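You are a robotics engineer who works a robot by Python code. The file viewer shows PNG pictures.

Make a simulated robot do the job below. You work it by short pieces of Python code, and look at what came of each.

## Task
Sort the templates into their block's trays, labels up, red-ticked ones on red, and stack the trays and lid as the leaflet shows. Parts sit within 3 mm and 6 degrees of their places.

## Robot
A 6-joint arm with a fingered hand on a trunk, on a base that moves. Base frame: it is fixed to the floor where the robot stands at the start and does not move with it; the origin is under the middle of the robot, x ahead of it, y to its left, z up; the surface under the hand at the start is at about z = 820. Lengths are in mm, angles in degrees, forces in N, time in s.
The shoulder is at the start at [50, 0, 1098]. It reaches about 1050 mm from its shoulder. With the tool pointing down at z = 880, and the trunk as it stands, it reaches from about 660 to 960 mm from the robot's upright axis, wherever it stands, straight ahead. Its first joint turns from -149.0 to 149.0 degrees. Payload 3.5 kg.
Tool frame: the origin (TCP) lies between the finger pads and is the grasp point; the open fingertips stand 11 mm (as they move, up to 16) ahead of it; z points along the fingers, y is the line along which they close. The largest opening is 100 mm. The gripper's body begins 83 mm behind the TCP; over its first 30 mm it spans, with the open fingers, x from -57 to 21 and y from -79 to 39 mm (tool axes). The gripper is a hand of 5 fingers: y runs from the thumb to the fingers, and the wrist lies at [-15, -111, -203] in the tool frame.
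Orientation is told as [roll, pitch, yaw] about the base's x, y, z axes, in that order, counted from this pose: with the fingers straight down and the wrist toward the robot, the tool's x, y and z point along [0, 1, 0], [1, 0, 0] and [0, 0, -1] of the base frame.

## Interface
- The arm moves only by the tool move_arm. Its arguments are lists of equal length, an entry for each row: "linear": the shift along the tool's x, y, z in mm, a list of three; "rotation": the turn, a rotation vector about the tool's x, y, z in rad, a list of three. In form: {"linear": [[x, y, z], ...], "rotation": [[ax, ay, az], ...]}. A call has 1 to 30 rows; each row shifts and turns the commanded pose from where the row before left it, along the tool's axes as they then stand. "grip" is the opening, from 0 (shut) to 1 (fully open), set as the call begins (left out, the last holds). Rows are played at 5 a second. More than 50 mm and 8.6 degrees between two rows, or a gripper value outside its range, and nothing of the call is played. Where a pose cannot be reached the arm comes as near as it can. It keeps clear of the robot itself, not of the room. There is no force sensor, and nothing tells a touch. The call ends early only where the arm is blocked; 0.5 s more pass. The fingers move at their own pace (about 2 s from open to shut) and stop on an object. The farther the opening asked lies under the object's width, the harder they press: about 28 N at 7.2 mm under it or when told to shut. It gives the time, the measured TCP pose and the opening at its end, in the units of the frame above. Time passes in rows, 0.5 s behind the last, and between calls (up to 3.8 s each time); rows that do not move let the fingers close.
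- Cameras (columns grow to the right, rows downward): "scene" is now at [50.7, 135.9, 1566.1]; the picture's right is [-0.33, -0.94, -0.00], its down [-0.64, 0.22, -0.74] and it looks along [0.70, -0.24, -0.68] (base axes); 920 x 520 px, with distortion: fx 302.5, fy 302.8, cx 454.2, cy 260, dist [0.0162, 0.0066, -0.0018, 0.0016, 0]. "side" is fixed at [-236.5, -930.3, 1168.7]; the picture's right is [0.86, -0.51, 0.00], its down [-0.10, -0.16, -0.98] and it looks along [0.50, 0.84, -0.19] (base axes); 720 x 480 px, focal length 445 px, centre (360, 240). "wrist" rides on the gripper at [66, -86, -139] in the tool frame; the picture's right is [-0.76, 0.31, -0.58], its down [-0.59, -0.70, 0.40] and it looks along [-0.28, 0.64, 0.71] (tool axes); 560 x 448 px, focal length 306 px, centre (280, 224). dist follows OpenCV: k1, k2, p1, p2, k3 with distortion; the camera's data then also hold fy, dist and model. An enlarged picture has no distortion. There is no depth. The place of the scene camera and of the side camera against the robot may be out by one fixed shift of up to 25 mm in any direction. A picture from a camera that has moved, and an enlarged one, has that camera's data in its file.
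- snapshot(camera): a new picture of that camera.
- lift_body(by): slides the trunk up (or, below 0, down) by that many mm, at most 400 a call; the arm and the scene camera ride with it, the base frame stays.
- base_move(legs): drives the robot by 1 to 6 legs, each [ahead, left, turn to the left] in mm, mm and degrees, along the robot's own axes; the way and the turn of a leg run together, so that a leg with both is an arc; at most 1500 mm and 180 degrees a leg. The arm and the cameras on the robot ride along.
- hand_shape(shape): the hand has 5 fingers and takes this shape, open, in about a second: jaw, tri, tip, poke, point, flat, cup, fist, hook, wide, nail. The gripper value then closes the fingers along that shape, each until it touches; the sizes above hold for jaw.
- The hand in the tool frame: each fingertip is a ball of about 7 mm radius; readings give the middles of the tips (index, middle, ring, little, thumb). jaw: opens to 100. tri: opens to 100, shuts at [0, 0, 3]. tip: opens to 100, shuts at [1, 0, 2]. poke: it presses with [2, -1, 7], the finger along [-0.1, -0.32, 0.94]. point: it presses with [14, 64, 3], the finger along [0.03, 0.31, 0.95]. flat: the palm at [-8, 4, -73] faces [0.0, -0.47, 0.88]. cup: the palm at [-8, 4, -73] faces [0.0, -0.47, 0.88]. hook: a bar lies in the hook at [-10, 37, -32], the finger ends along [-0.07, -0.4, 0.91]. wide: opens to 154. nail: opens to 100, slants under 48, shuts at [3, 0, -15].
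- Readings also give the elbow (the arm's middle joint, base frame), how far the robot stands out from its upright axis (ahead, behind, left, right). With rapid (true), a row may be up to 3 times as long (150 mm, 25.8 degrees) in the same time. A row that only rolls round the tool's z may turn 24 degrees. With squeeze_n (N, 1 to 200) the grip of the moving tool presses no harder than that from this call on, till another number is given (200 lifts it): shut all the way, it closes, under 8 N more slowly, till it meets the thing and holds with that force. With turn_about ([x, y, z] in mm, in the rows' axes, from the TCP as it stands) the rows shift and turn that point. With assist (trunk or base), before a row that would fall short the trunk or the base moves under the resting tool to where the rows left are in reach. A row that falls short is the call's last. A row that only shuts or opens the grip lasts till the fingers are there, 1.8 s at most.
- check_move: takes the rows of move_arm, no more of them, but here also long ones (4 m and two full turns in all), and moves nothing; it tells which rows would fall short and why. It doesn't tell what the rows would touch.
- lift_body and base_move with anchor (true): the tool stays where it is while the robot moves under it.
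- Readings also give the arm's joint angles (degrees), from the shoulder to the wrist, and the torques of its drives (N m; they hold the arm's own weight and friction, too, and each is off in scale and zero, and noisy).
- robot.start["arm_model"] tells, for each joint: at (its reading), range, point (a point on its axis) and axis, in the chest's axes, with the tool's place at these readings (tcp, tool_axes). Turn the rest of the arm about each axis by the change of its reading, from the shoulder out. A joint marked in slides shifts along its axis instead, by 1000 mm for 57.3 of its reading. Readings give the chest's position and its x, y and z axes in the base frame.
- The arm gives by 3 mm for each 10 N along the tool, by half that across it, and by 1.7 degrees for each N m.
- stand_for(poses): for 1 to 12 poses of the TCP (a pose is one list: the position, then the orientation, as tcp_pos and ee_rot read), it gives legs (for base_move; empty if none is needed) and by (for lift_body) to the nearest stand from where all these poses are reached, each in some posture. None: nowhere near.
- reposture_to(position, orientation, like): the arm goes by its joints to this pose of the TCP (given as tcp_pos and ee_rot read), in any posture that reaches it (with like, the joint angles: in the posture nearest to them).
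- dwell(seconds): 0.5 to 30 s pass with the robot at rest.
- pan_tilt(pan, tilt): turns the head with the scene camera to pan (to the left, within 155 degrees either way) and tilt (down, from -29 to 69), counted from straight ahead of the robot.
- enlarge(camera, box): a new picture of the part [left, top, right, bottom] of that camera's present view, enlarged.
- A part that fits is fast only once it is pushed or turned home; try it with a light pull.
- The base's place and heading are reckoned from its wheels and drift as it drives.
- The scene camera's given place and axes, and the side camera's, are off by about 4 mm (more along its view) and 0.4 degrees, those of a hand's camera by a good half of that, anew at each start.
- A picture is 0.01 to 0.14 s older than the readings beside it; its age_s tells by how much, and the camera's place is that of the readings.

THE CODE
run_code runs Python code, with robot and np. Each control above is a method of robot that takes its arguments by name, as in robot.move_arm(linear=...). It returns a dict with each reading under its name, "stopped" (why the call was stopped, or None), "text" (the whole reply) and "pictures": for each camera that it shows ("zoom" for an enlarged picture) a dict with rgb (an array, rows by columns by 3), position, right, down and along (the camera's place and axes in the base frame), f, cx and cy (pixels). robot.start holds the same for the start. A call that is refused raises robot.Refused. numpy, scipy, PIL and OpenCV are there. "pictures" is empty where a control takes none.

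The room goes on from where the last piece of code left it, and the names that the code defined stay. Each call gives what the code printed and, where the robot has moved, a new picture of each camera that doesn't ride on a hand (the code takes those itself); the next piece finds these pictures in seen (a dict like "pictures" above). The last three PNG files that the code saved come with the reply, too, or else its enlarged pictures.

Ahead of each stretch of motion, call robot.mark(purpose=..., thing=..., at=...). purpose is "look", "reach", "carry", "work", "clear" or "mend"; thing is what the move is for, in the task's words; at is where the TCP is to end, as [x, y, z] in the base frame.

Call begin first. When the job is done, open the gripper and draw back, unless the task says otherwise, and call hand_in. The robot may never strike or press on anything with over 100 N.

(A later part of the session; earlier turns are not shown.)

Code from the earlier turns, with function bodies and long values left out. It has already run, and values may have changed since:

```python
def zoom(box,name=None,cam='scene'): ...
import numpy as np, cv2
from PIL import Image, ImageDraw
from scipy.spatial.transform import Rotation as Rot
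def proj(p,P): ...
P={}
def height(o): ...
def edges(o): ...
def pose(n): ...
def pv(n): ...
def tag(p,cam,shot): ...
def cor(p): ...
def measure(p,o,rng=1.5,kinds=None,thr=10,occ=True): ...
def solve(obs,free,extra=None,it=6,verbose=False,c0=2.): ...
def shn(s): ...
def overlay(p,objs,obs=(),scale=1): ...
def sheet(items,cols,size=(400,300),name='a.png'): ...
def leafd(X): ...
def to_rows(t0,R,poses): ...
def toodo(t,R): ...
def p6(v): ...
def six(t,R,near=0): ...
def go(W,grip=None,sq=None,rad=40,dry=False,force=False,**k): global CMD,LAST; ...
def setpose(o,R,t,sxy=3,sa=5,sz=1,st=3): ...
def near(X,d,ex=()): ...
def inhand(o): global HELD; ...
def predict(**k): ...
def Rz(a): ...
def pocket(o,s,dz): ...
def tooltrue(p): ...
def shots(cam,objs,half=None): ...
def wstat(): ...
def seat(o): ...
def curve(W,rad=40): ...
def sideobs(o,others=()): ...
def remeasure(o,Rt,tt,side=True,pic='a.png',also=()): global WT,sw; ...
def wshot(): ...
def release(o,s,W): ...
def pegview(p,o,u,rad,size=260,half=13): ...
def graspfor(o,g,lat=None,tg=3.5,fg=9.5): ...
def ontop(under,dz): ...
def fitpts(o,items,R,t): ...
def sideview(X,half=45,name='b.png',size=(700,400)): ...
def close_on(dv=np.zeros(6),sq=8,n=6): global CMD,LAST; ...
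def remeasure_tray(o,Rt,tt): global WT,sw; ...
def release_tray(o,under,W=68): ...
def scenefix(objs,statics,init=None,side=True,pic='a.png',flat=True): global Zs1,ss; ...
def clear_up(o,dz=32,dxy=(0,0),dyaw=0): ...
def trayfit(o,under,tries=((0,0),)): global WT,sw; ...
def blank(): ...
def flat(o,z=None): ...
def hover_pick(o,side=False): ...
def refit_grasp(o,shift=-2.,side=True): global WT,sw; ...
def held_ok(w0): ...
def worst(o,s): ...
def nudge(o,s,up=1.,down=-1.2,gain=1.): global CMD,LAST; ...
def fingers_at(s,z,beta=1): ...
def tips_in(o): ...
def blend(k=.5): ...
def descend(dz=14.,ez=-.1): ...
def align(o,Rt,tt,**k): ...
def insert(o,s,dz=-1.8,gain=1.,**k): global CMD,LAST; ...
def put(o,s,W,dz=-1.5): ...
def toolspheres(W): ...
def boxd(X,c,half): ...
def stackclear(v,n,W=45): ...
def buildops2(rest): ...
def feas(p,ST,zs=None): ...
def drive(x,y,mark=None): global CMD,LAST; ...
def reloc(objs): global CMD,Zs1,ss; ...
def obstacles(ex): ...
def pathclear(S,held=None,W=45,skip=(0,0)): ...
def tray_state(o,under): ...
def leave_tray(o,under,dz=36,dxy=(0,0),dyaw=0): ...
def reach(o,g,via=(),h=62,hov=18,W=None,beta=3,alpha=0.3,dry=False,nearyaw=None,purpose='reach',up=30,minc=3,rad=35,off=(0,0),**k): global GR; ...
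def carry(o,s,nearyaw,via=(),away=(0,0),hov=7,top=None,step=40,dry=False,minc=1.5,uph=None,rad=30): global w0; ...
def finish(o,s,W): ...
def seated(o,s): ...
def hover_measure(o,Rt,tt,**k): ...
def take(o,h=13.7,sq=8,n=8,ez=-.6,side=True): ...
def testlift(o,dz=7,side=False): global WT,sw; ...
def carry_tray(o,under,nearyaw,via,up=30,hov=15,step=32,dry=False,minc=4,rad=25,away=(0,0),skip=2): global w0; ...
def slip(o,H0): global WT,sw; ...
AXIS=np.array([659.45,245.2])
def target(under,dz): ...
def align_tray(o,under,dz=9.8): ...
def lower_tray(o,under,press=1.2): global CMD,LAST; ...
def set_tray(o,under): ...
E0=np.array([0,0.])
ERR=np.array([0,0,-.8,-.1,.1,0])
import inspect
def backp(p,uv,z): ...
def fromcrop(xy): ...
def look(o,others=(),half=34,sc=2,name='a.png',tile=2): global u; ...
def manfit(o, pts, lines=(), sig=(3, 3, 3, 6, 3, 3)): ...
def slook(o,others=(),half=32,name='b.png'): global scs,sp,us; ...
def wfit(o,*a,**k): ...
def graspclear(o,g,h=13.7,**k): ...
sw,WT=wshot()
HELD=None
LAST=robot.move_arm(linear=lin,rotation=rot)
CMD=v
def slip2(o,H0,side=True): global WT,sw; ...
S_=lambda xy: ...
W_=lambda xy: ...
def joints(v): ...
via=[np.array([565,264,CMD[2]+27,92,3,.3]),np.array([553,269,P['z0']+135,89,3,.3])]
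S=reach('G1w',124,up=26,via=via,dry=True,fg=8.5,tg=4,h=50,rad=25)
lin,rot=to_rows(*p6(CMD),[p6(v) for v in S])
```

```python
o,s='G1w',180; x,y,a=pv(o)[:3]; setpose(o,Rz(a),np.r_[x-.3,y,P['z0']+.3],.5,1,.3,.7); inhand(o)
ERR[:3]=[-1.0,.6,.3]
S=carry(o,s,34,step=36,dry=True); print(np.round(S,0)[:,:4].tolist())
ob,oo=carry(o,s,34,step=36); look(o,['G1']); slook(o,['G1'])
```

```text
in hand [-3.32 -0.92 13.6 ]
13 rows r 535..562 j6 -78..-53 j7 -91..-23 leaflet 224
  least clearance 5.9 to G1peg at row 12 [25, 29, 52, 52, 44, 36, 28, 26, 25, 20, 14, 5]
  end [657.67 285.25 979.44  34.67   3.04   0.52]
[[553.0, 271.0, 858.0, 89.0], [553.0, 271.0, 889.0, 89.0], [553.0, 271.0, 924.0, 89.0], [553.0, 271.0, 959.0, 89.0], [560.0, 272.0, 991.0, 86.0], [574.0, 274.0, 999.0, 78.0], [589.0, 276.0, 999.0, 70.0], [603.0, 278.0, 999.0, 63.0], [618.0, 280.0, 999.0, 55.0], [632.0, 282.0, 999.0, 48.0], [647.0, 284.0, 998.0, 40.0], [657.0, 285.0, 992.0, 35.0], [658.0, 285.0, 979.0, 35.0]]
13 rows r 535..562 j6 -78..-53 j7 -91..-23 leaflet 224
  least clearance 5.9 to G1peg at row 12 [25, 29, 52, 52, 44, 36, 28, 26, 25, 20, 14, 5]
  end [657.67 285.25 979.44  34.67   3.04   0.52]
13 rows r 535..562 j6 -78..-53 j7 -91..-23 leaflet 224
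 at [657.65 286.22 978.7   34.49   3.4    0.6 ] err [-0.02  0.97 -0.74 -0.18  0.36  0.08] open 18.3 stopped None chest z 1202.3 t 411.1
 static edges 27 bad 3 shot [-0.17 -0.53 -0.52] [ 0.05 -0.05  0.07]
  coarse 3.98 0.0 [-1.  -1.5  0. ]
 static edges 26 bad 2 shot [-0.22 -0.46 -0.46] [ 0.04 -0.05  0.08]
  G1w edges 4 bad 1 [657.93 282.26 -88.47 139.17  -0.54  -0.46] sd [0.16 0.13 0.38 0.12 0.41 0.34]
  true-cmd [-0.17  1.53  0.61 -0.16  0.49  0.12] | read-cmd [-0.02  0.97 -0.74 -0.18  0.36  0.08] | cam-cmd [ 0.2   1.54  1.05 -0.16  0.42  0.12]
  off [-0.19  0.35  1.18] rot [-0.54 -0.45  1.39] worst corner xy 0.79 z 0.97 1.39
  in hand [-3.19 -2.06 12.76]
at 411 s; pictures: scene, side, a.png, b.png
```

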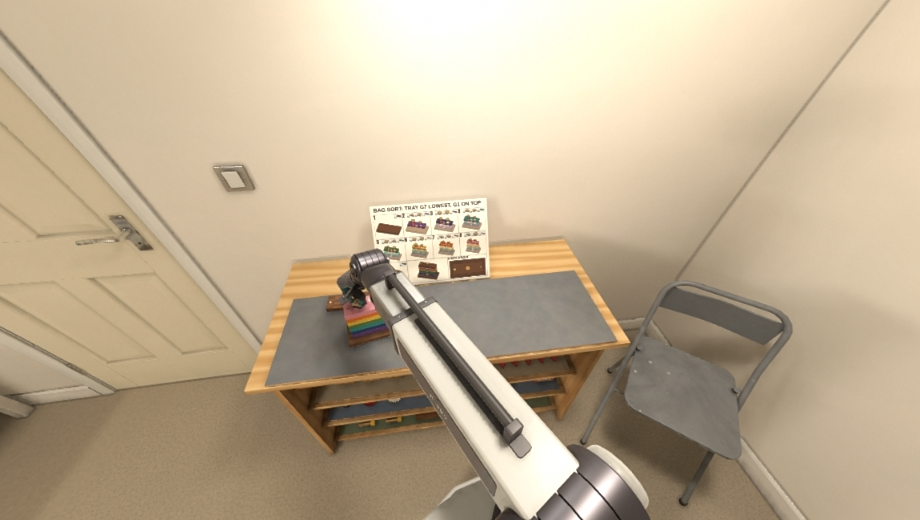

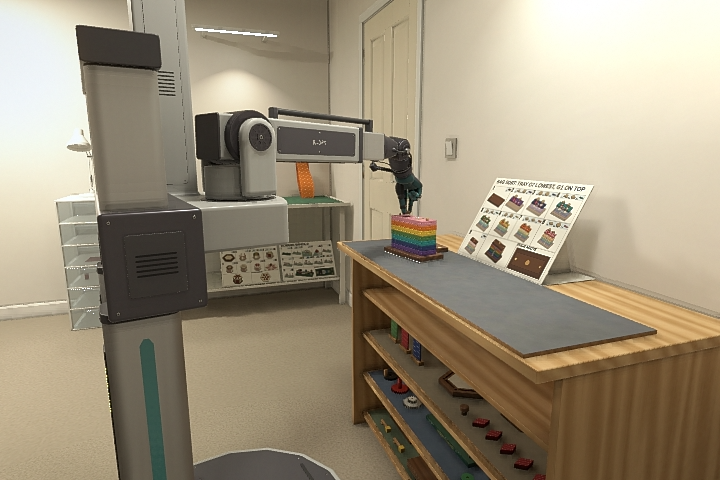

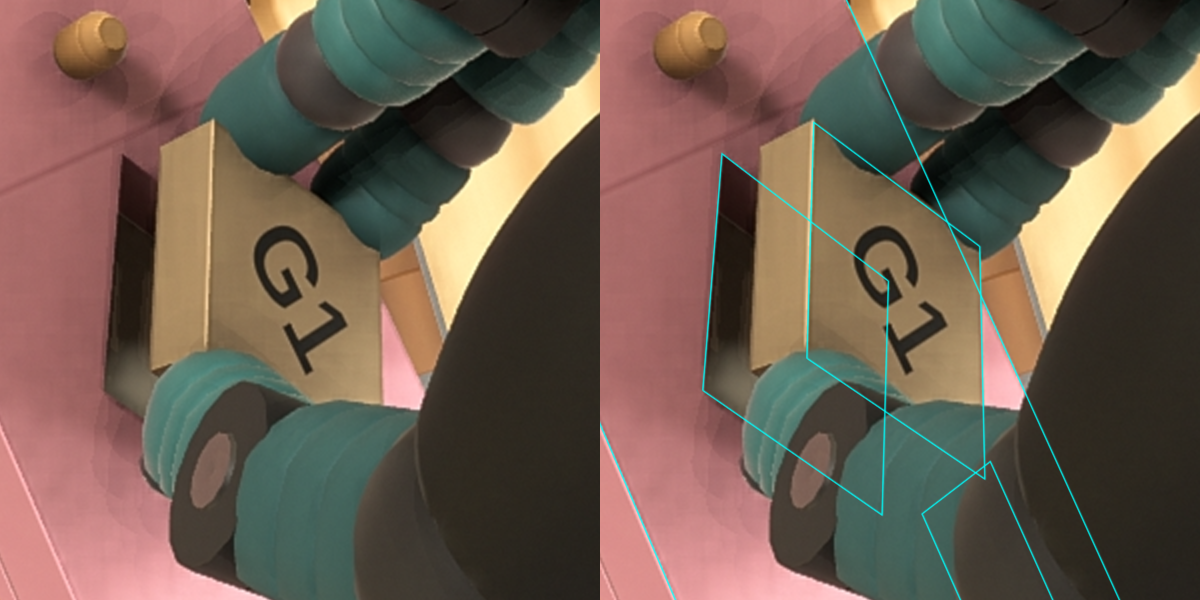

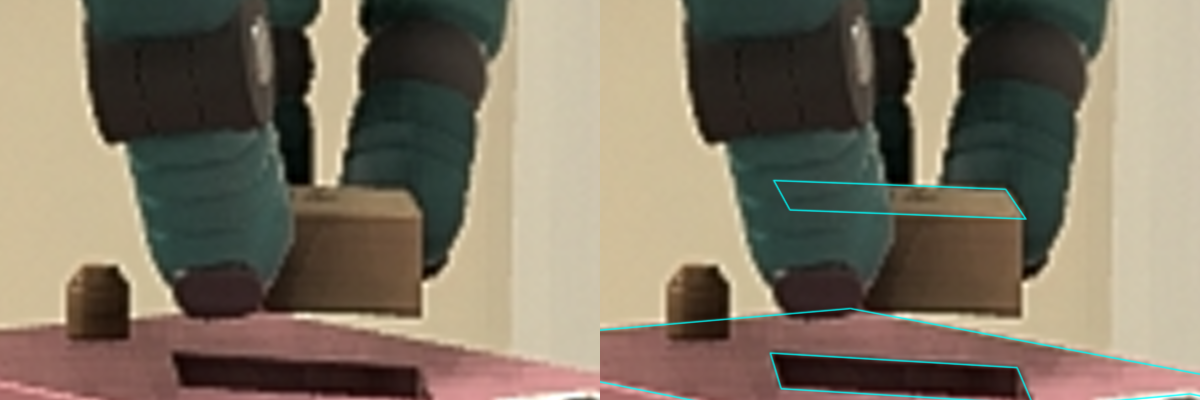

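```python
E0[:]=[-.4,1.2]
Rt,tt=pocket(o,s,1.0); ob,oo=align(o,Rt,tt,pic=None); print('margin',worst(o,s)); look(o,['G1']); slook(o,['G1'])
```

```text
step [ 0.48 -0.33 -7.14 -1.38 -0.7   0.07]
1 rows r 563..563 j6 -52..-52 j7 -21..-21 leaflet 219
 at [658.14 287.02 973.8   33.49   2.8    0.6 ] err [-0.01  2.1   1.5   0.2   0.46  0.01] open 18.3 stopped None chest z 1202.3 t 411.8
 static edges 25 bad 2 shot [-0.71  0.46  0.41] [-0.03 -0.09  0.08]
 static edges 24 bad 1 shot [-0.75  0.45  0.45] [-0.03 -0.1   0.09]
  G1w edges 4 bad 0 [658.36 281.79 -89.27 131.88  -0.01  -0.57] sd [0.15 0.11 0.34 0.13 0.41 0.36]
  true-cmd [-0.26  1.22  0.51  0.2   0.54 -0.02] | read-cmd [-0.01  2.1   1.5   0.2   0.46  0.01] | cam-cmd [-0.44  0.59  0.92  0.11  0.38  0.05]
  off [ 0.24 -0.11 -0.11] rot [-0.01 -0.57  0.59] worst corner xy 0.48 z -0.26 0.03
  in hand [-3.24 -1.88 12.77]
margin 0.5493173940484308
at 412 s; pictures: scene, side, a.png, b.png
```

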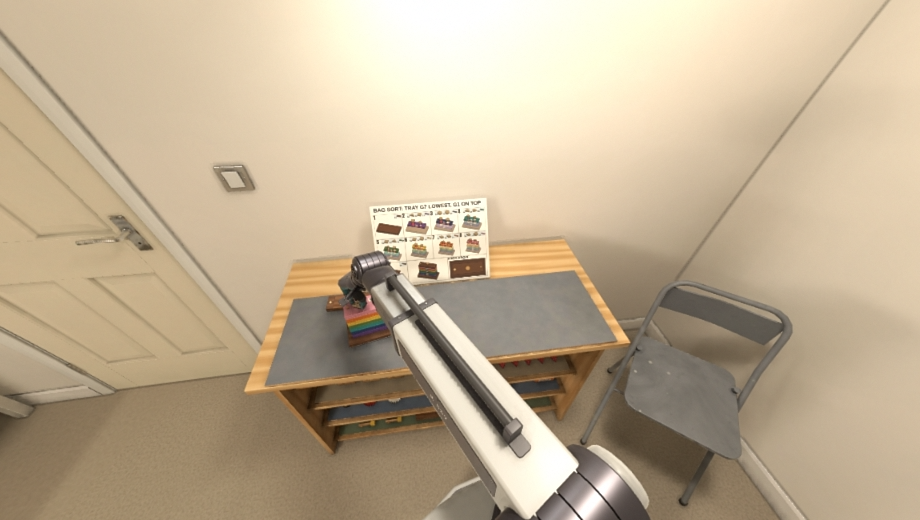

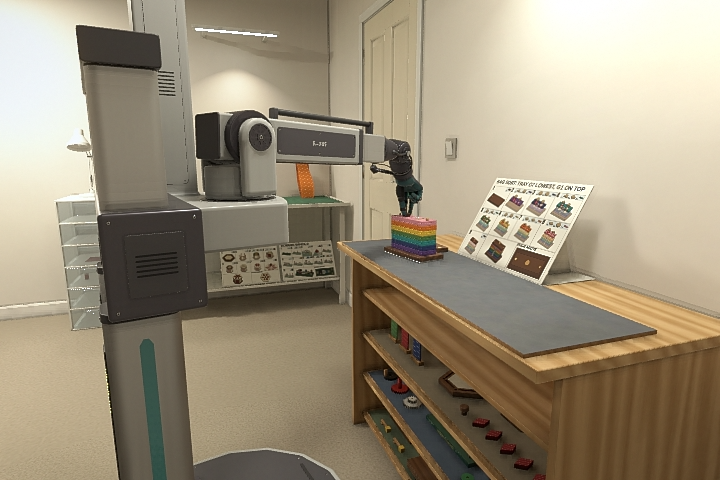

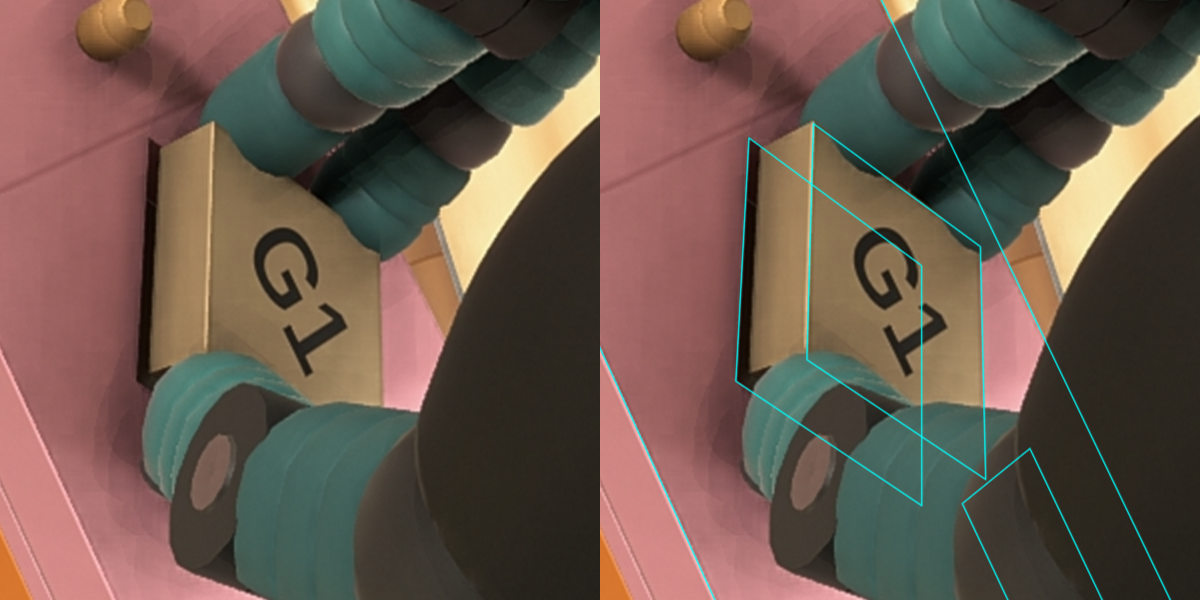

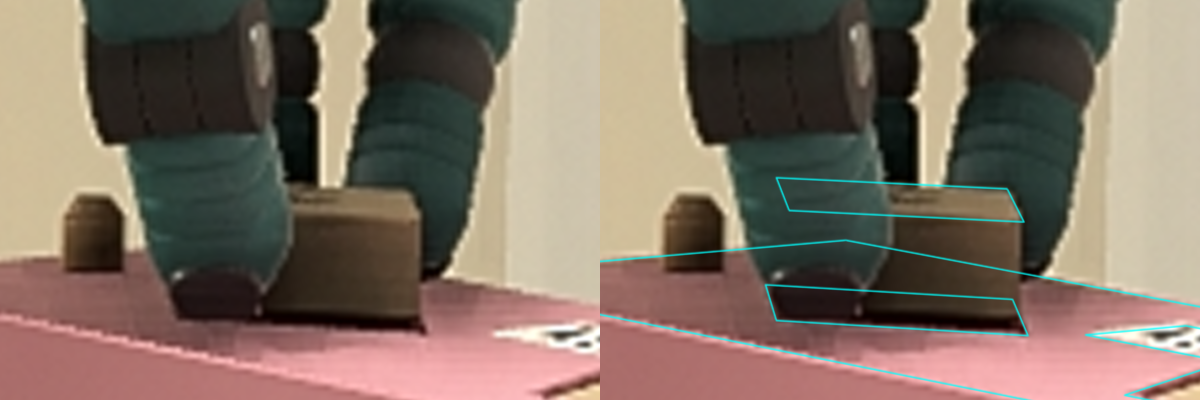

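```python
E0[:]=[-.2,1.1]
r=put(o,s,35,dz=-1.0)
```

```text
step [-0.22  0.16 -1.89 -0.59  0.    0.  ]
 at [656.45 285.91 971.2   32.99   2.9    0.6 ] err [-1.49  0.83  0.78  0.3   0.56  0.01] open 18.3 stopped None chest z 1202.4 t 412.3
 static edges 25 bad 5 shot [ 0.32 -0.06 -0.39] [-0.01 -0.02  0.05]
 static edges 24 bad 0 shot [ 0.17 -0.17 -0.32] [ 0.01 -0.06  0.07]
  G1w edges 4 bad 0 [657.8  281.71 -89.06 130.95  -0.17  -0.02] sd [0.16 0.12 0.37 0.13 0.41 0.35]
  true-cmd [-0.68  1.12  1.34  0.3   0.68 -0.03] | read-cmd [-1.49  0.83  0.78  0.3   0.56  0.01] | cam-cmd [ 0.01  1.54  0.89  0.26  0.62 -0.07]
  off [-0.32 -0.2  -0.04] rot [-0.17 -0.02  0.8 ] worst corner xy 0.65 z -0.1 0.02
  in hand [-3.4  -1.86 12.66]
  margin to the pocket wall 0.51
 at [656.15 286.01 970.7   32.99   2.9    0.6 ] err [-1.79  0.93  0.28  0.3   0.56  0.01] open 36.8 stopped None chest z 1202.3 t 414.2
 tips [[7.3, 26.3, 3.1], [-8.8, 22.1, 2.8], [1.3, -20.3, 1.5]]
 static edges 26 bad 1 shot [-0.01  0.34 -0.68] [-0.05 -0.08  0.06]
  G1w edges 3 bad 0 [657.79 281.91 -89.75 119.29  -0.08   0.17] sd [0.13 0.15 0.33 0.12 0.48 0.32]
  true-cmd [-1.36  0.99  0.92  0.32  0.63 -0.08] | read-cmd [-1.79  0.93  0.28  0.3   0.56  0.01] | cam-cmd [-0.25  1.7   0.45  0.25  0.55 -0.03]
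  off [-0.52 -0.06  0.3 ] rot [-0.08  0.17  0.28] worst corner xy 0.63 z 0.25 0.34
at 414 s; pictures: scene, side, a.png
```

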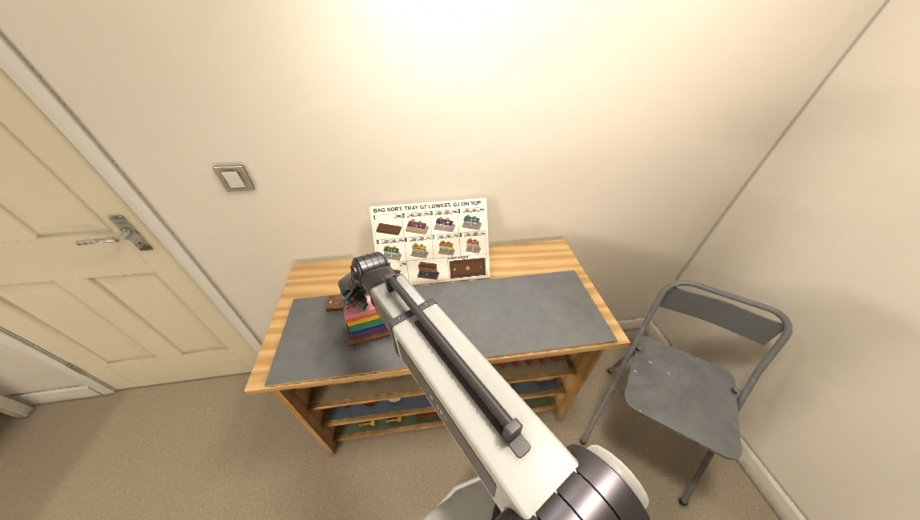

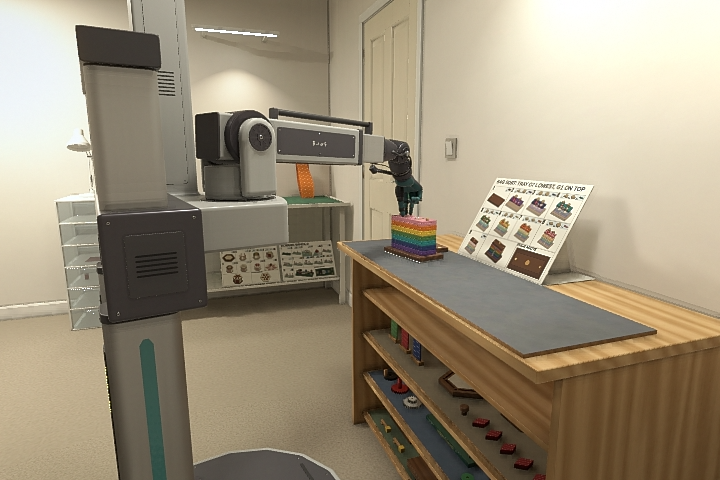

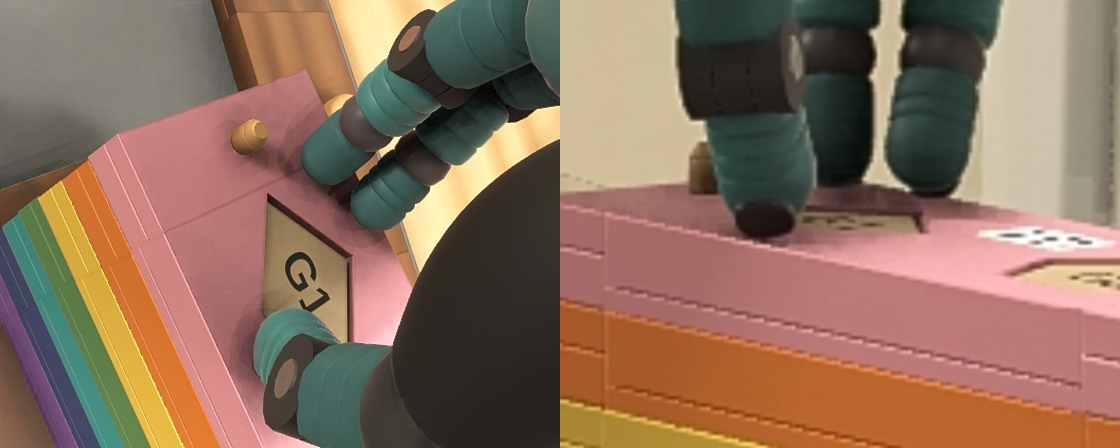

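```python
seat('G1w'); flat('G1',114.93)
z=zoom([368,195,492,290],'a.png')
z2=zoom([485,172,600,290],'b.png','side')
print([k for k in P if 'lid' in k.lower() or 'knob' in k.lower() or 'kn' in k][:20], height('lid'))
for n,Ro,cc,half in obstacles([]): 
    if 'lid' in n or 'knob' in n: print(n,cc,half)
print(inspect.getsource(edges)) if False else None
```

```text
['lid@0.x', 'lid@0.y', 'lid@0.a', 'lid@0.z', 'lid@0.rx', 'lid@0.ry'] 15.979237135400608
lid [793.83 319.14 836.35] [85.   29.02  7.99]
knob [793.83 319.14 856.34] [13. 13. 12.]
at 414 s; pictures: a.png, b.png
```

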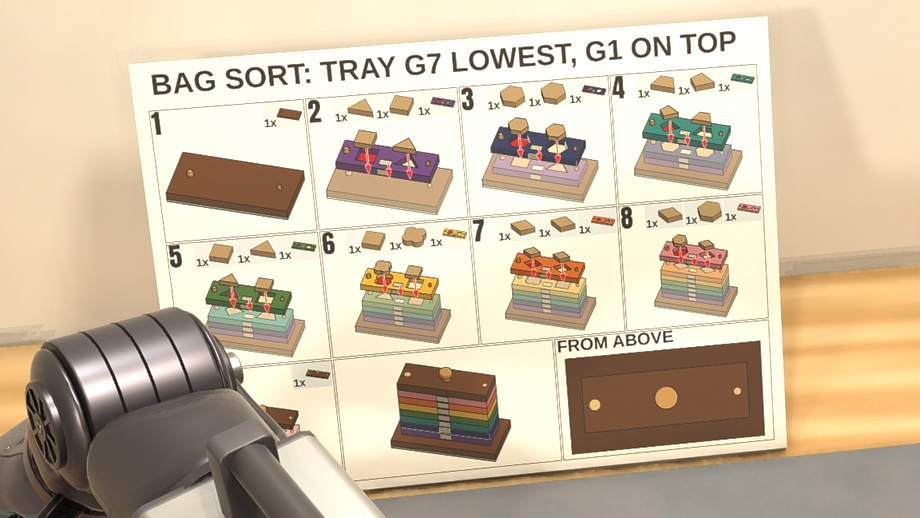

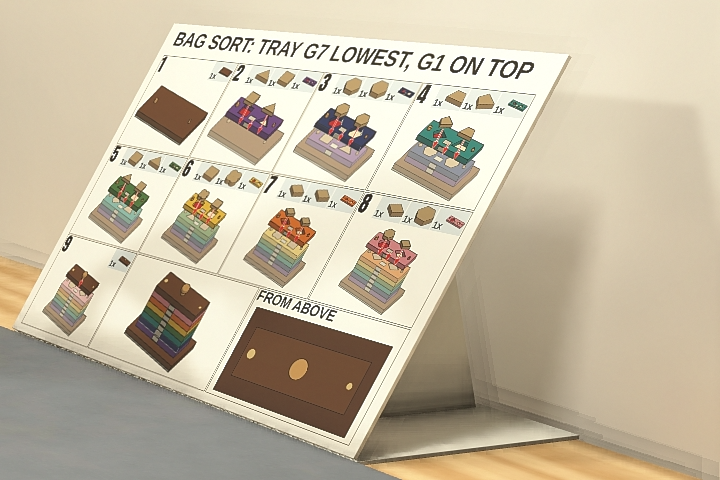

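```python
kx,ky,ka=pv('lid')[:3]; ZL=P['z0']+16
O=[x for x in obstacles([]) if x[0] not in ('lid','knob')]
for yaw in (50,60,70,79,90,100,110):
    v=np.r_[kx,ky,ZL+13.5,yaw,3,.3]; TS=toolspheres(33); t,R=p6(v); X=t+TS[:,:3]@R.T
    r=sorted([(round(float((boxd((X-cc)@Ro,0,half)-TS[:,3]).min()),1),n,int((boxd((X-cc)@Ro,0,half)-TS[:,3]).argmin())) for n,Ro,cc,half in O])[:2]
    print(yaw,r,'leaf %.0f'%(leafd(X)-TS[:,3]).min())
print(len(TS)); blank()
```

```text
50 [(9.4, 'G1peg', 57), (13.1, 'G1', 57)] leaf 92
60 [(13.1, 'G1', 57), (22.2, 'G1peg', 57)] leaf 91
70 [(13.2, 'G1', 57), (29.2, 'G2', 57)] leaf 89
79 [(15.1, 'G1', 57), (30.5, 'G2', 57)] leaf 86
90 [(22.2, 'G1', 57), (35.9, 'G2', 57)] leaf 79
100 [(33.6, 'G1', 57), (45.1, 'G2', 57)] leaf 71
110 [(48.7, 'G1', 57), (58.1, 'G2', 57)] leaf 60
58
at 414 s; pictures: a.png
```

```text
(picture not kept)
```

```python
ERR[:3]=[-.6,.6,.8]; E0[:]=[-.6,.6]; WK=35.
v=np.r_[kx,ky+1,P['z0']+62,90,3,.3]-ERR
Wp=[CMD+[0,0,26,0,0,0],np.r_[kx-6,ky,CMD[2]+27,84,3,.3],np.r_[v[:2],P['z0']+130,90,3,.3],v]
S=go(Wp,rad=25,dry=True); cl=pathclear(S,None,WK,(1,0)); print(np.round(S,0)[:,:4].tolist())
lin,rot=to_rows(*p6(CMD),[p6(x) for x in S]); ck=robot.check_move(linear=lin,rotation=rot)['text']; print(ck[:40])
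assert cl>5 and ck.startswith('every row')
robot.mark(purpose='reach',thing='lid',at=toodo(np.r_[kx,ky,ZL+13.5],np.eye(3))[0].round(1).tolist())
go(Wp,grip=WK,rad=25,hold=1)
flat('lid'); ob,oo=wfit('lid'); wstat()
Image.fromarray(np.hstack([overlay(WT[2],[],[],1),overlay(WT[5],[],[],1)])).save('b.png')
```

```text
11 rows r 564..790 j6 -78..-54 j7 -88..-21 leaflet 86
  least clearance 12.5 to knob at row 10 [25, 26, 29, 42, 61, 80, 91, 57, 26, 12]
[[660.0, 286.0, 990.0, 33.0], [677.0, 290.0, 996.0, 40.0], [697.0, 295.0, 997.0, 48.0], [716.0, 300.0, 997.0, 56.0], [736.0, 306.0, 997.0, 63.0], [755.0, 311.0, 997.0, 71.0], [775.0, 316.0, 996.0, 79.0], [791.0, 319.0, 980.0, 87.0], [794.0, 320.0, 936.0, 90.0], [794.0, 320.0, 905.0, 90.0], [794.0, 320.0, 890.0, 90.0]]
every row is in reach
fingertips at the 
11 rows r 564..790 j6 -78..-54 j7 -88..-21 leaflet 86
 at [792.29 317.93 887.7   89.79   3.1    0.8 ] err [-2.13 -1.6  -1.86 -0.31  0.2   0.5 ] open 33.6 stopped None chest z 1202.3 t 417.0
 static edges 4 bad 0 shot [0.33 0.45 0.83] [-0.1  -0.01  0.06]
  lid edges 4 bad 0 [794.56 319.32  78.7    0.     0.     0.  ] sd [0.12 0.22 0.13 0.   0.   0.  ]
  true-cmd [-1.47 -0.49 -2.99 -0.22  0.21  0.42] | read-cmd [-2.13 -1.6  -1.86 -0.31  0.2   0.5 ] | cam-cmd [-2.13 -0.54 -3.24 -0.33  0.2   0.47]
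at 417 s; pictures: scene, side, a.png, b.png
```

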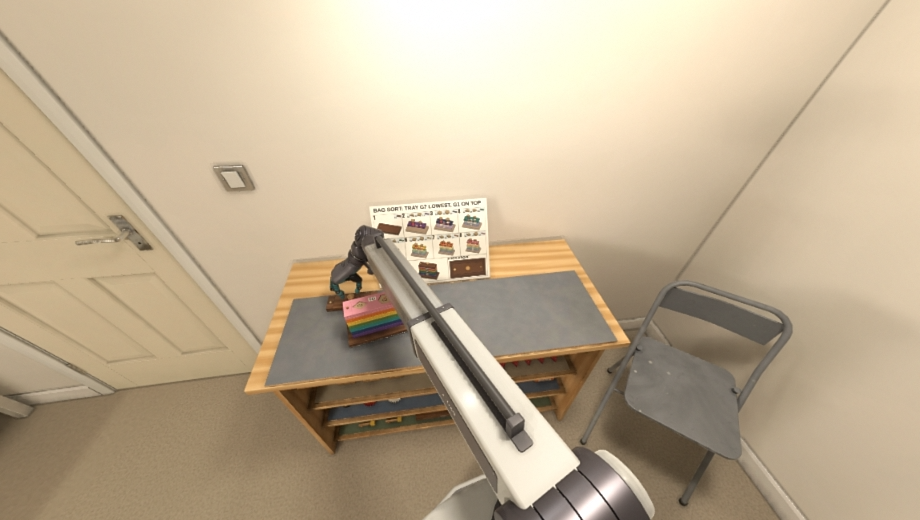

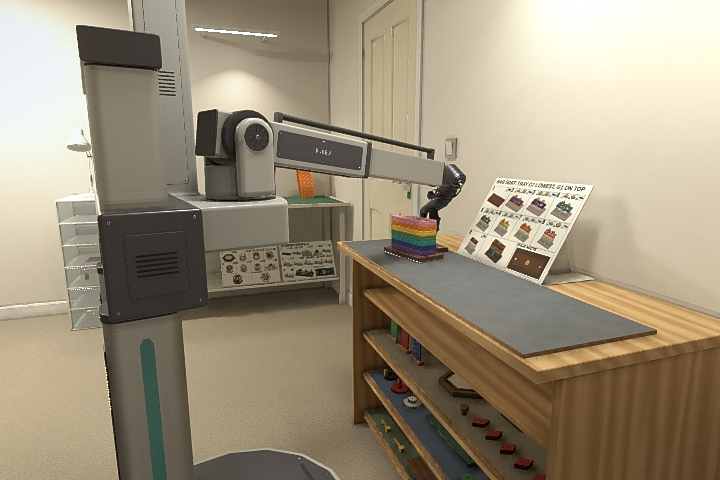

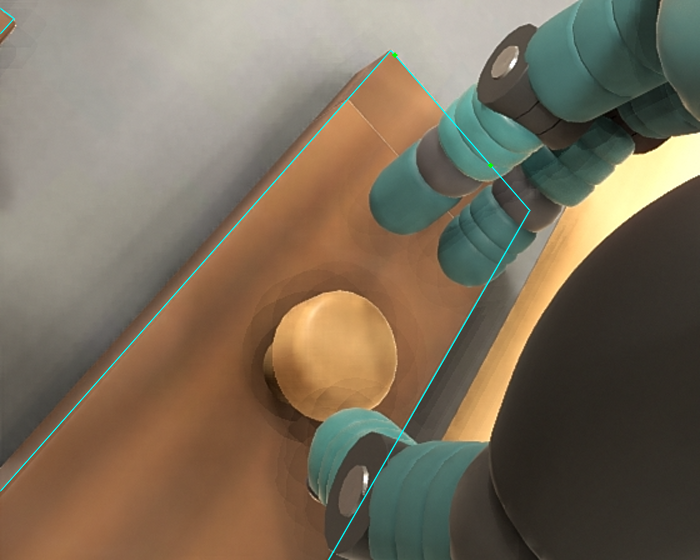

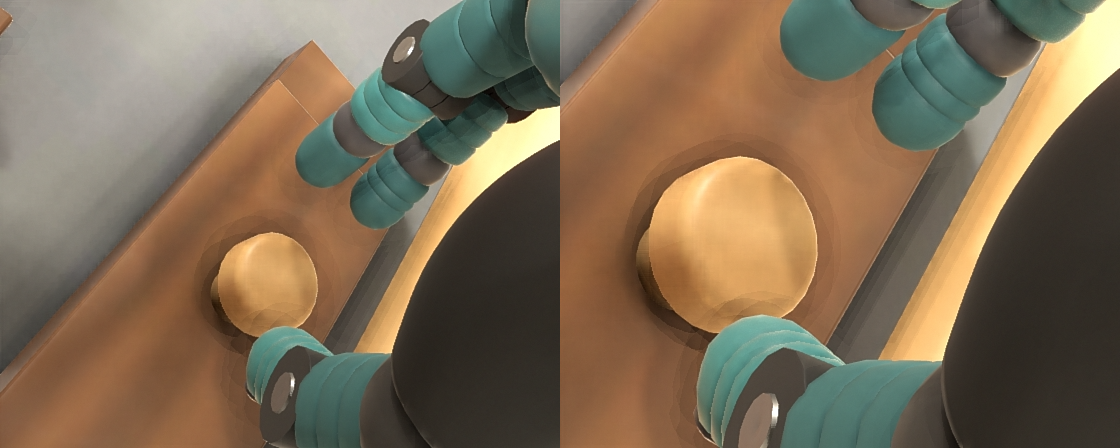

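```python
kx,ky,ka=pv('lid')[:3]
ss,Zs1=shots('scene',['lid','G1','base'])
for rng in (2.5,1): os_=[m for k in ('G1','base') for m in measure(Zs1[k],k,rng)]; solve(os_,shn(ss))
zk=tag(zoom([335,283,368,310]),'scene',ss)
def rings(p,specs,half,size=500):
    q=cor(p); X0=np.array([kx,ky,ZL+12]); u0=proj(q,X0)[0]; sc=size/(2*half*q['f']/((X0-q['position'])@q['along']))
    M=np.array([[sc,0,size/2-sc*u0[0]],[0,sc,size/2-sc*u0[1]]]); im=cv2.warpAffine(p['rgb'].astype(np.uint8),M,(size,size),flags=cv2.INTER_CUBIC); im2=im.copy()
    th=np.linspace(0,2*np.pi,60)
    for r_,h_,col in specs:
        uv=(proj(q,np.c_[kx+r_*np.cos(th),ky+r_*np.sin(th),np.full(60,ZL+h_)])-u0)*sc+size/2
        cv2.polylines(im2,[(uv*16).astype(np.int32)],False,col,1,cv2.LINE_AA,4)
    return np.hstack([im,im2])
specs=[(6,0,(255,0,0)),(11,14,(0,255,255)),(11,22,(0,255,0))]
Image.fromarray(np.vstack([rings(zk,specs,28),rings(WT[5],specs,28)])).save('a.png')
```

```text
at 417 s; pictures: a.png
```

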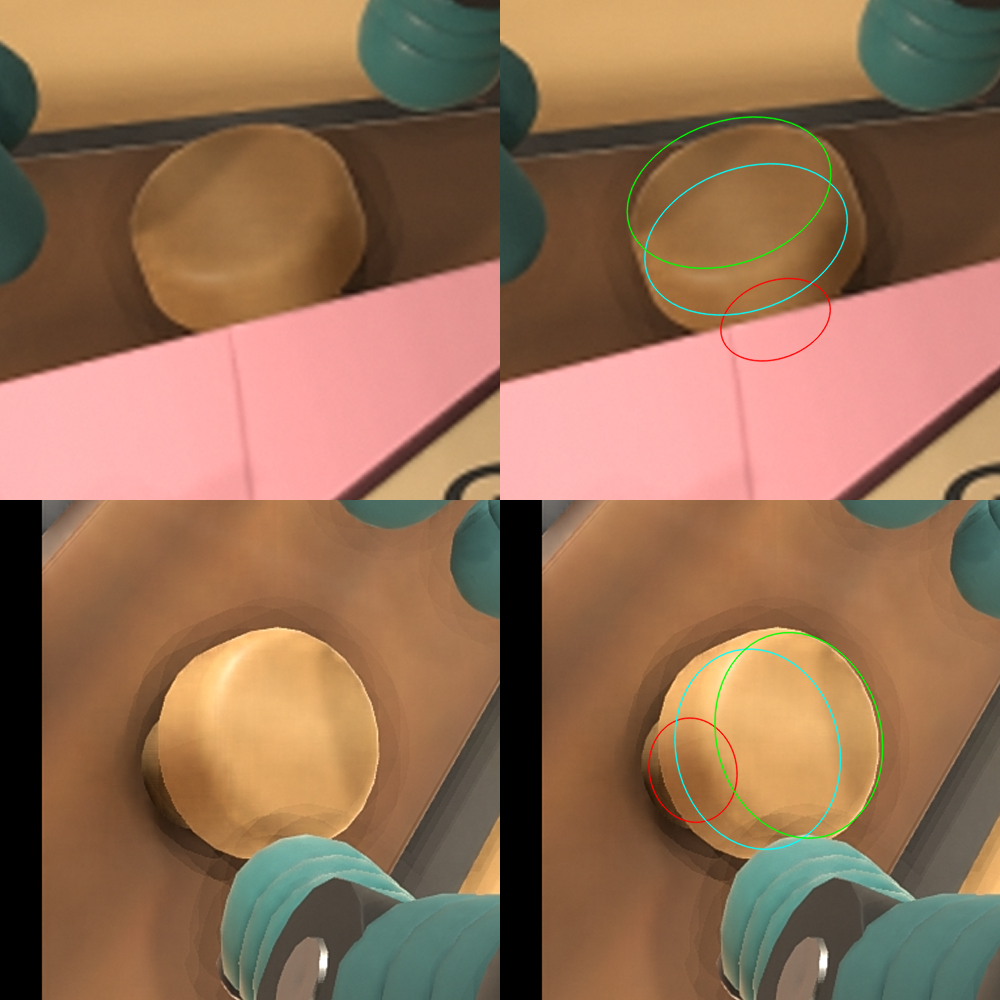

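```python
specs=[(7,0,(255,0,0)),(12,12.5,(0,255,255)),(12,18,(0,0,255)),(9.5,22,(0,255,0))]
Image.fromarray(np.vstack([rings(zk,specs,28),rings(WT[5],specs,28)])).save('a.png')
```

```text
at 417 s; pictures: a.png
```

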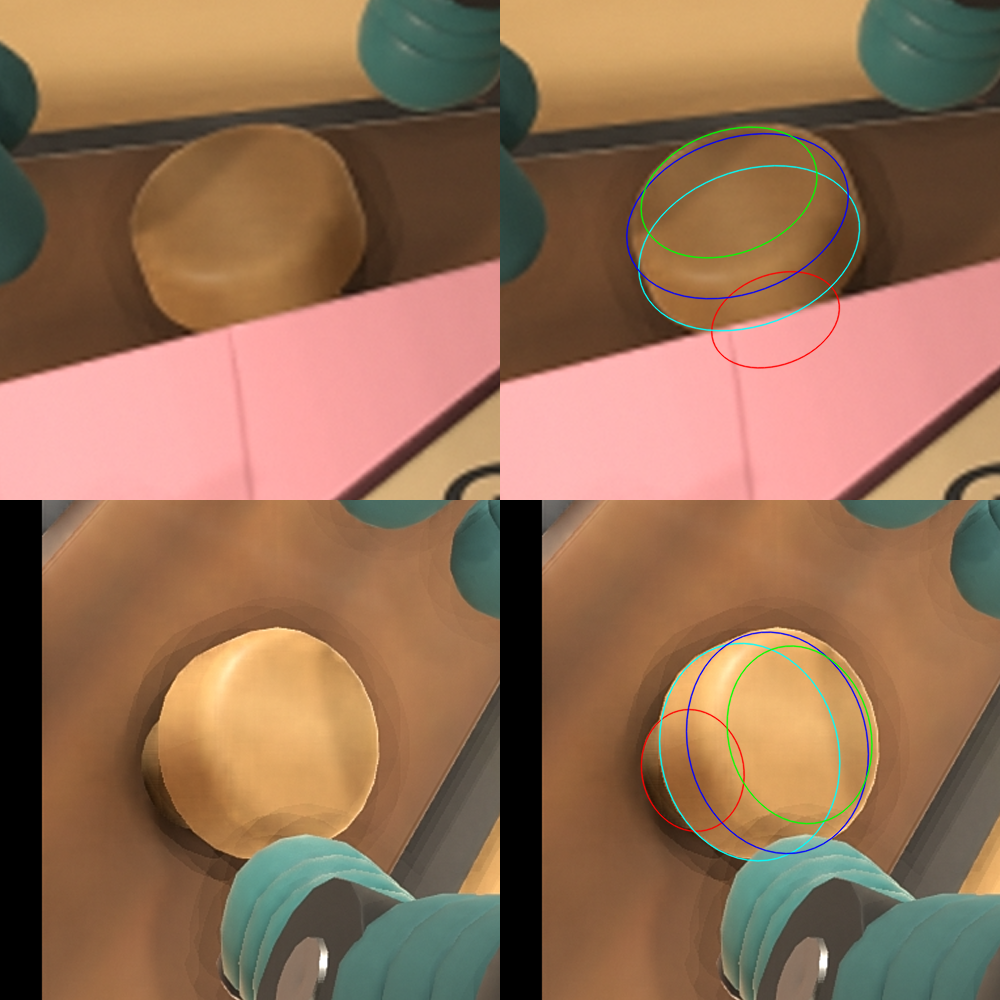

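```python
E0[:]=[-1.0,0.]
cur=six(*tooltrue(WT[0]),CMD[3]); v=CMD+np.r_[kx,ky+1.2,0,90,3,.3]-cur+blend(.3); v[2]=ZL+15+2.0; print(v-CMD)
go([v],step=20,hold=1); ob,oo=wfit('lid',pic=None); wstat()
cur=six(*tooltrue(WT[0]),CMD[3]); print(cur-np.r_[pv('lid')[:2],ZL,0,0,0], tips_in('lid').round(1))
Image.fromarray(np.hstack([overlay(WT[2],['lid'],[],1),overlay(WT[5],[],[],1)])).save('b.png')
```

```text
[  1.28   1.13 -28.2    0.12  -0.11  -0.42]
3 rows r 791..796 j6 -74..-73 j7 -89..-88 leaflet 70
 at [794.09 322.54 861.5   90.19   2.8    0.4 ] err [-1.62  1.87  0.14 -0.03  0.01  0.52] open 33.6 stopped None chest z 1202.3 t 418.3
 static edges 3 bad 0 shot [-0.29  1.45 -0.08] [-0.13 -0.01  0.07]
  lid edges 4 bad 0 [794.77 319.46  78.93   0.     0.     0.  ] sd [0.11 0.23 0.12 0.   0.   0.  ]
  true-cmd [-1.64  0.35  0.14  0.13  0.06  0.39] | read-cmd [-1.62  1.87  0.14 -0.03  0.01  0.52] | cam-cmd [-2.69  0.49  1.17  0.05  0.08  0.42]
[-0.71  1.56 17.14 90.35  2.85  0.27] [[ 23.8  14.9  28.8]
 [ 26.7  -3.7  29.1]
 [-22.9  -4.2  30. ]]
at 418 s; pictures: scene, side, b.png
```

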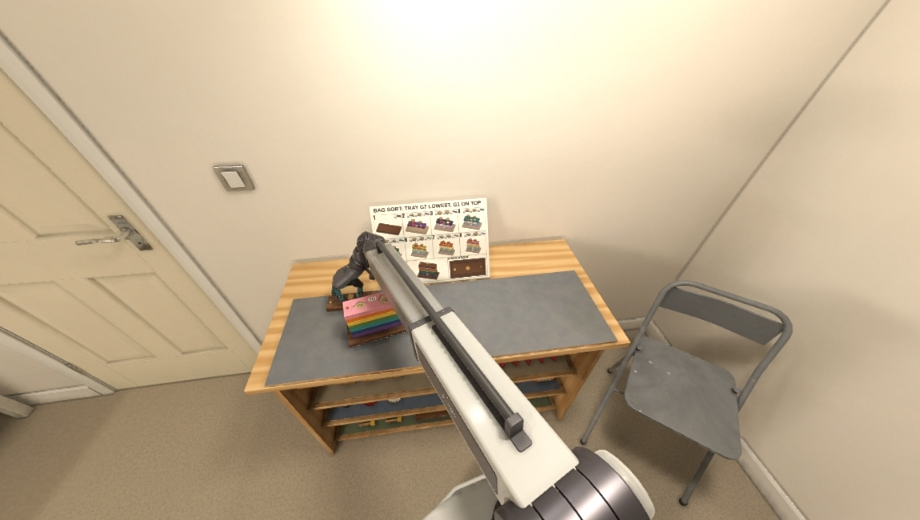

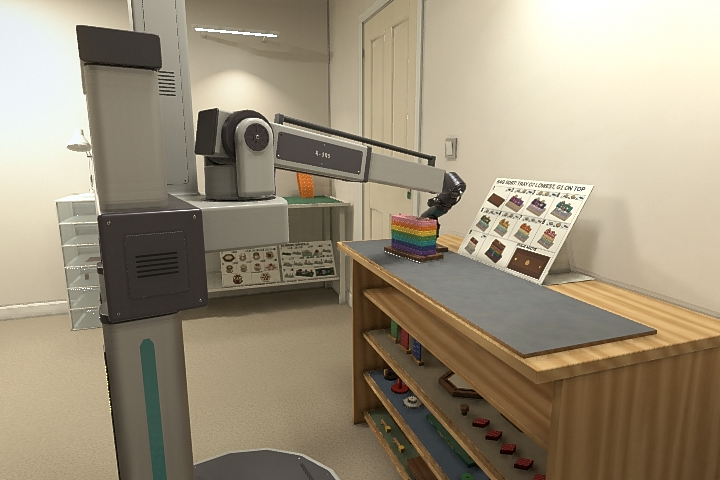

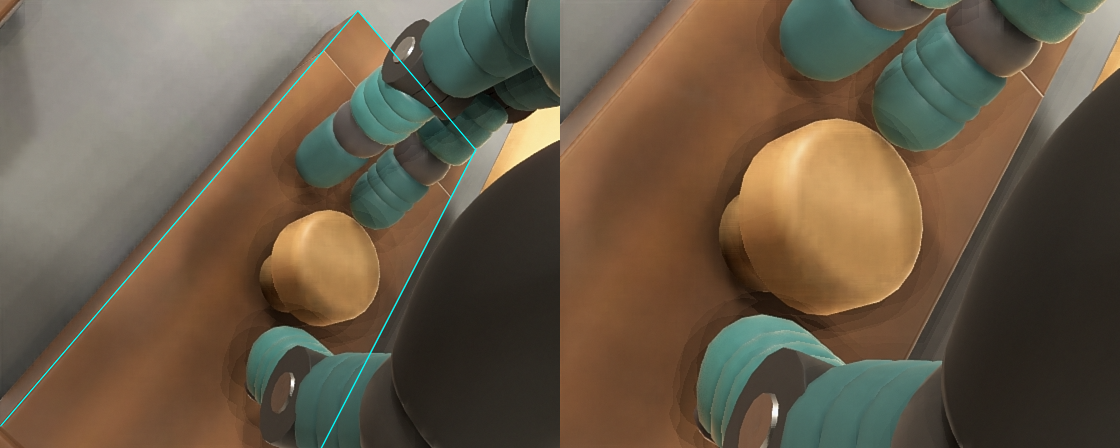

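```python
close_on(np.array([.3,0,-2.6,0,0,0]),16,10)
R,t=pose('lid'); setpose('lid',R,t,2,4,.3,1.)
sw,WT=wshot(); wfit(None,statics=near(CMD,260,['lid']),tiles=WT,pic=None,rngs=(3,1.5))
ob,oo=wfit('lid',tiles=WT,rngs=(3.5,2,1,.8),pic=None); wstat(); inhand('lid'); print(tips_in('lid').round(1))
Image.fromarray(np.hstack([overlay(WT[2],['lid'],oo,1),overlay(WT[5],[],[],1)])).save('b.png')
z=zoom([320,275,390,320],'a.png')
```

```text
at [793.99 320.44 857.9   90.19   2.8    0.4 ] err [-2.01 -0.23 -0.86 -0.03  0.01  0.52] open 14.8 stopped None chest z 1201.7 t 420.6
 tips [[8.8, 12.5, 3.4], [-9.4, 9.0, 2.8], [0.8, -19.4, 2.7]]
 static edges 2 bad 0 shot [-0.28 -0.31 -0.15] [-0.02  0.01  0.01]
 static edges 2 bad 0 shot [-0.45 -0.35  0.5 ] [-0.04  0.04 -0.01]
  lid edges 4 bad 0 [793.62 319.78  79.08   0.13   0.23  -1.51] sd [0.27 0.36 0.17 0.29 0.36 0.37]
  true-cmd [-2.22  0.73 -1.03  0.06  0.02  0.44] | read-cmd [-2.01 -0.23 -0.86 -0.03  0.01  0.52] | cam-cmd [-1.36  0.76 -0.11  0.09  0.12  0.37]
  in hand [ 1.6  -1.46 29.21]
[[ 12.4  10.4  25.5]
 [ 12.5  -8.1  26.5]
 [-17.3  -3.6  26.7]]
at 421 s; pictures: scene, side, b.png, a.png
```

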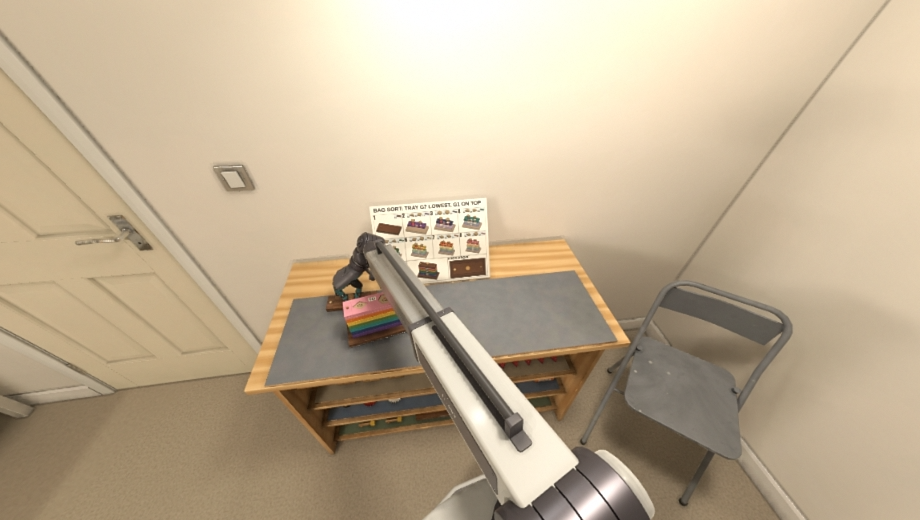

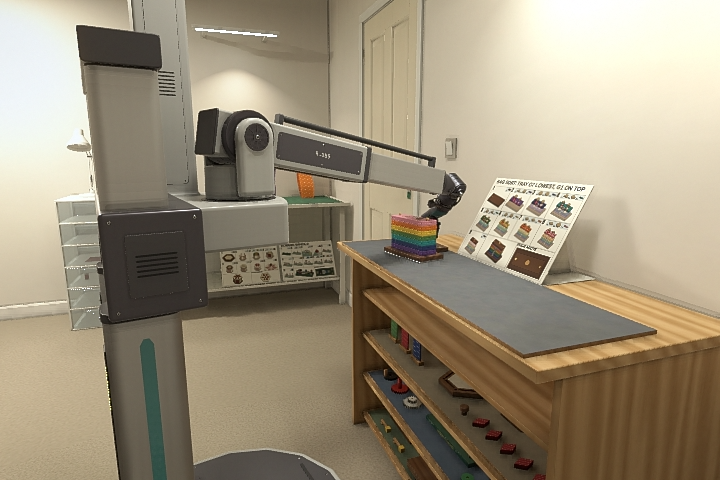

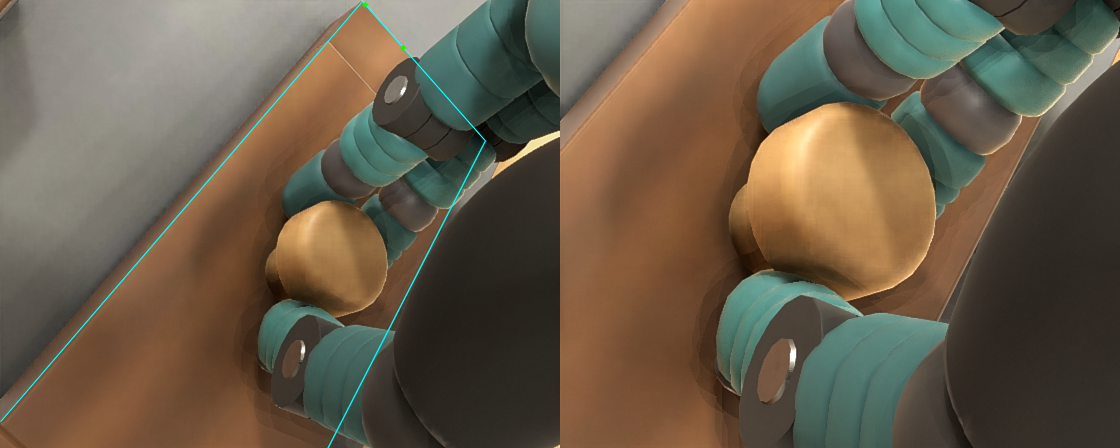

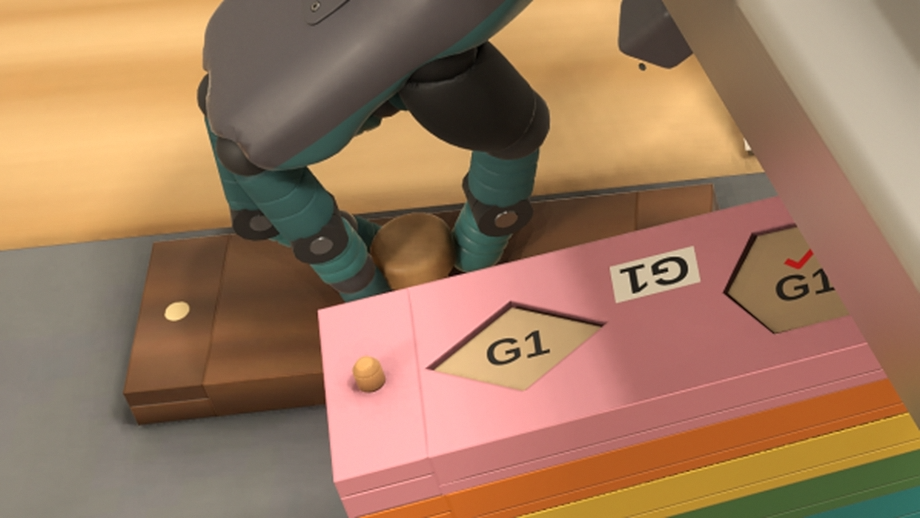

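```python
H0=HELD; robot.mark(purpose='carry',thing='lid',at=toodo(np.r_[AXIS,P['z0']+131+29],np.eye(3))[0].round(1).tolist())
go([CMD+[0,0,13,0,0,0]],hold=3,step=8)
predict(); sw,WT=wshot(); wfit(None,statics=near(CMD,260,['lid']),tiles=WT,pic=None,rngs=(3,1.5))
t,R=tooltrue(WT[0]); setpose('lid',R@HELD[1],t+R@HELD[2],1.5,3,1.5,3)
ob,oo=wfit('lid',tiles=WT,rngs=(3.5,2,1,.8),pic=None); wstat(); inhand('lid'); print('slip',HELD[2]-H0[2],np.degrees(Rot.from_matrix(HELD[1]@H0[1].T).as_rotvec()),tips_in('lid').round(1).tolist(),LAST['opening'])
Image.fromarray(np.hstack([overlay(WT[2],['lid'],oo,1),overlay(WT[0],['lid'],oo,1)])).save('b.png')
ss,Zs1=shots('scene',['lid','G1','base'])
for rng in (2.5,1): os_=[m for k in ('G1','base') for m in measure(Zs1[k],k,rng)]; solve(os_,shn(ss))
sheet([(Zs1['lid'],'lid',110,['lid'],[])],1,(900,450),'a.png')
```

```text
3 rows r 795..797 j6 -74..-73 j7 -89..-89 leaflet 70
 at [795.49 321.74 871.1   90.19   2.8    0.4 ] err [-0.51  1.07 -0.66 -0.03  0.01  0.52] open 13.6 stopped None chest z 1201.7 t 421.9
 static edges 3 bad 1 shot [ 0.23 -0.11  0.69] [-0.02 -0.01  0.  ]
 static edges 3 bad 0 shot [-0.13 -0.17  1.45] [-0.06  0.02 -0.04]
  lid edges 4 bad 0 [793.96 320.67  79.63  16.23  -1.39  -4.68] sd [0.33 0.36 0.19 0.52 0.24 0.79]
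  true-cmd [-0.31  1.39 -1.49  0.07 -0.05  0.39] | read-cmd [-0.51  1.07 -0.66 -0.03  0.01  0.52] | cam-cmd [-0.3  -0.53 -0.22  0.12 -0.01  0.34]
  in hand [ 2.97 -1.26 25.57]
slip [ 1.37  0.2  -3.63] [ 1.69 -3.22 -0.59] [[12.2, 7.9, 23.3], [12.1, -11.1, 22.5], [-15.9, -7.2, 23.0]] 13.6
at 422 s; pictures: scene, side, b.png, a.png
```

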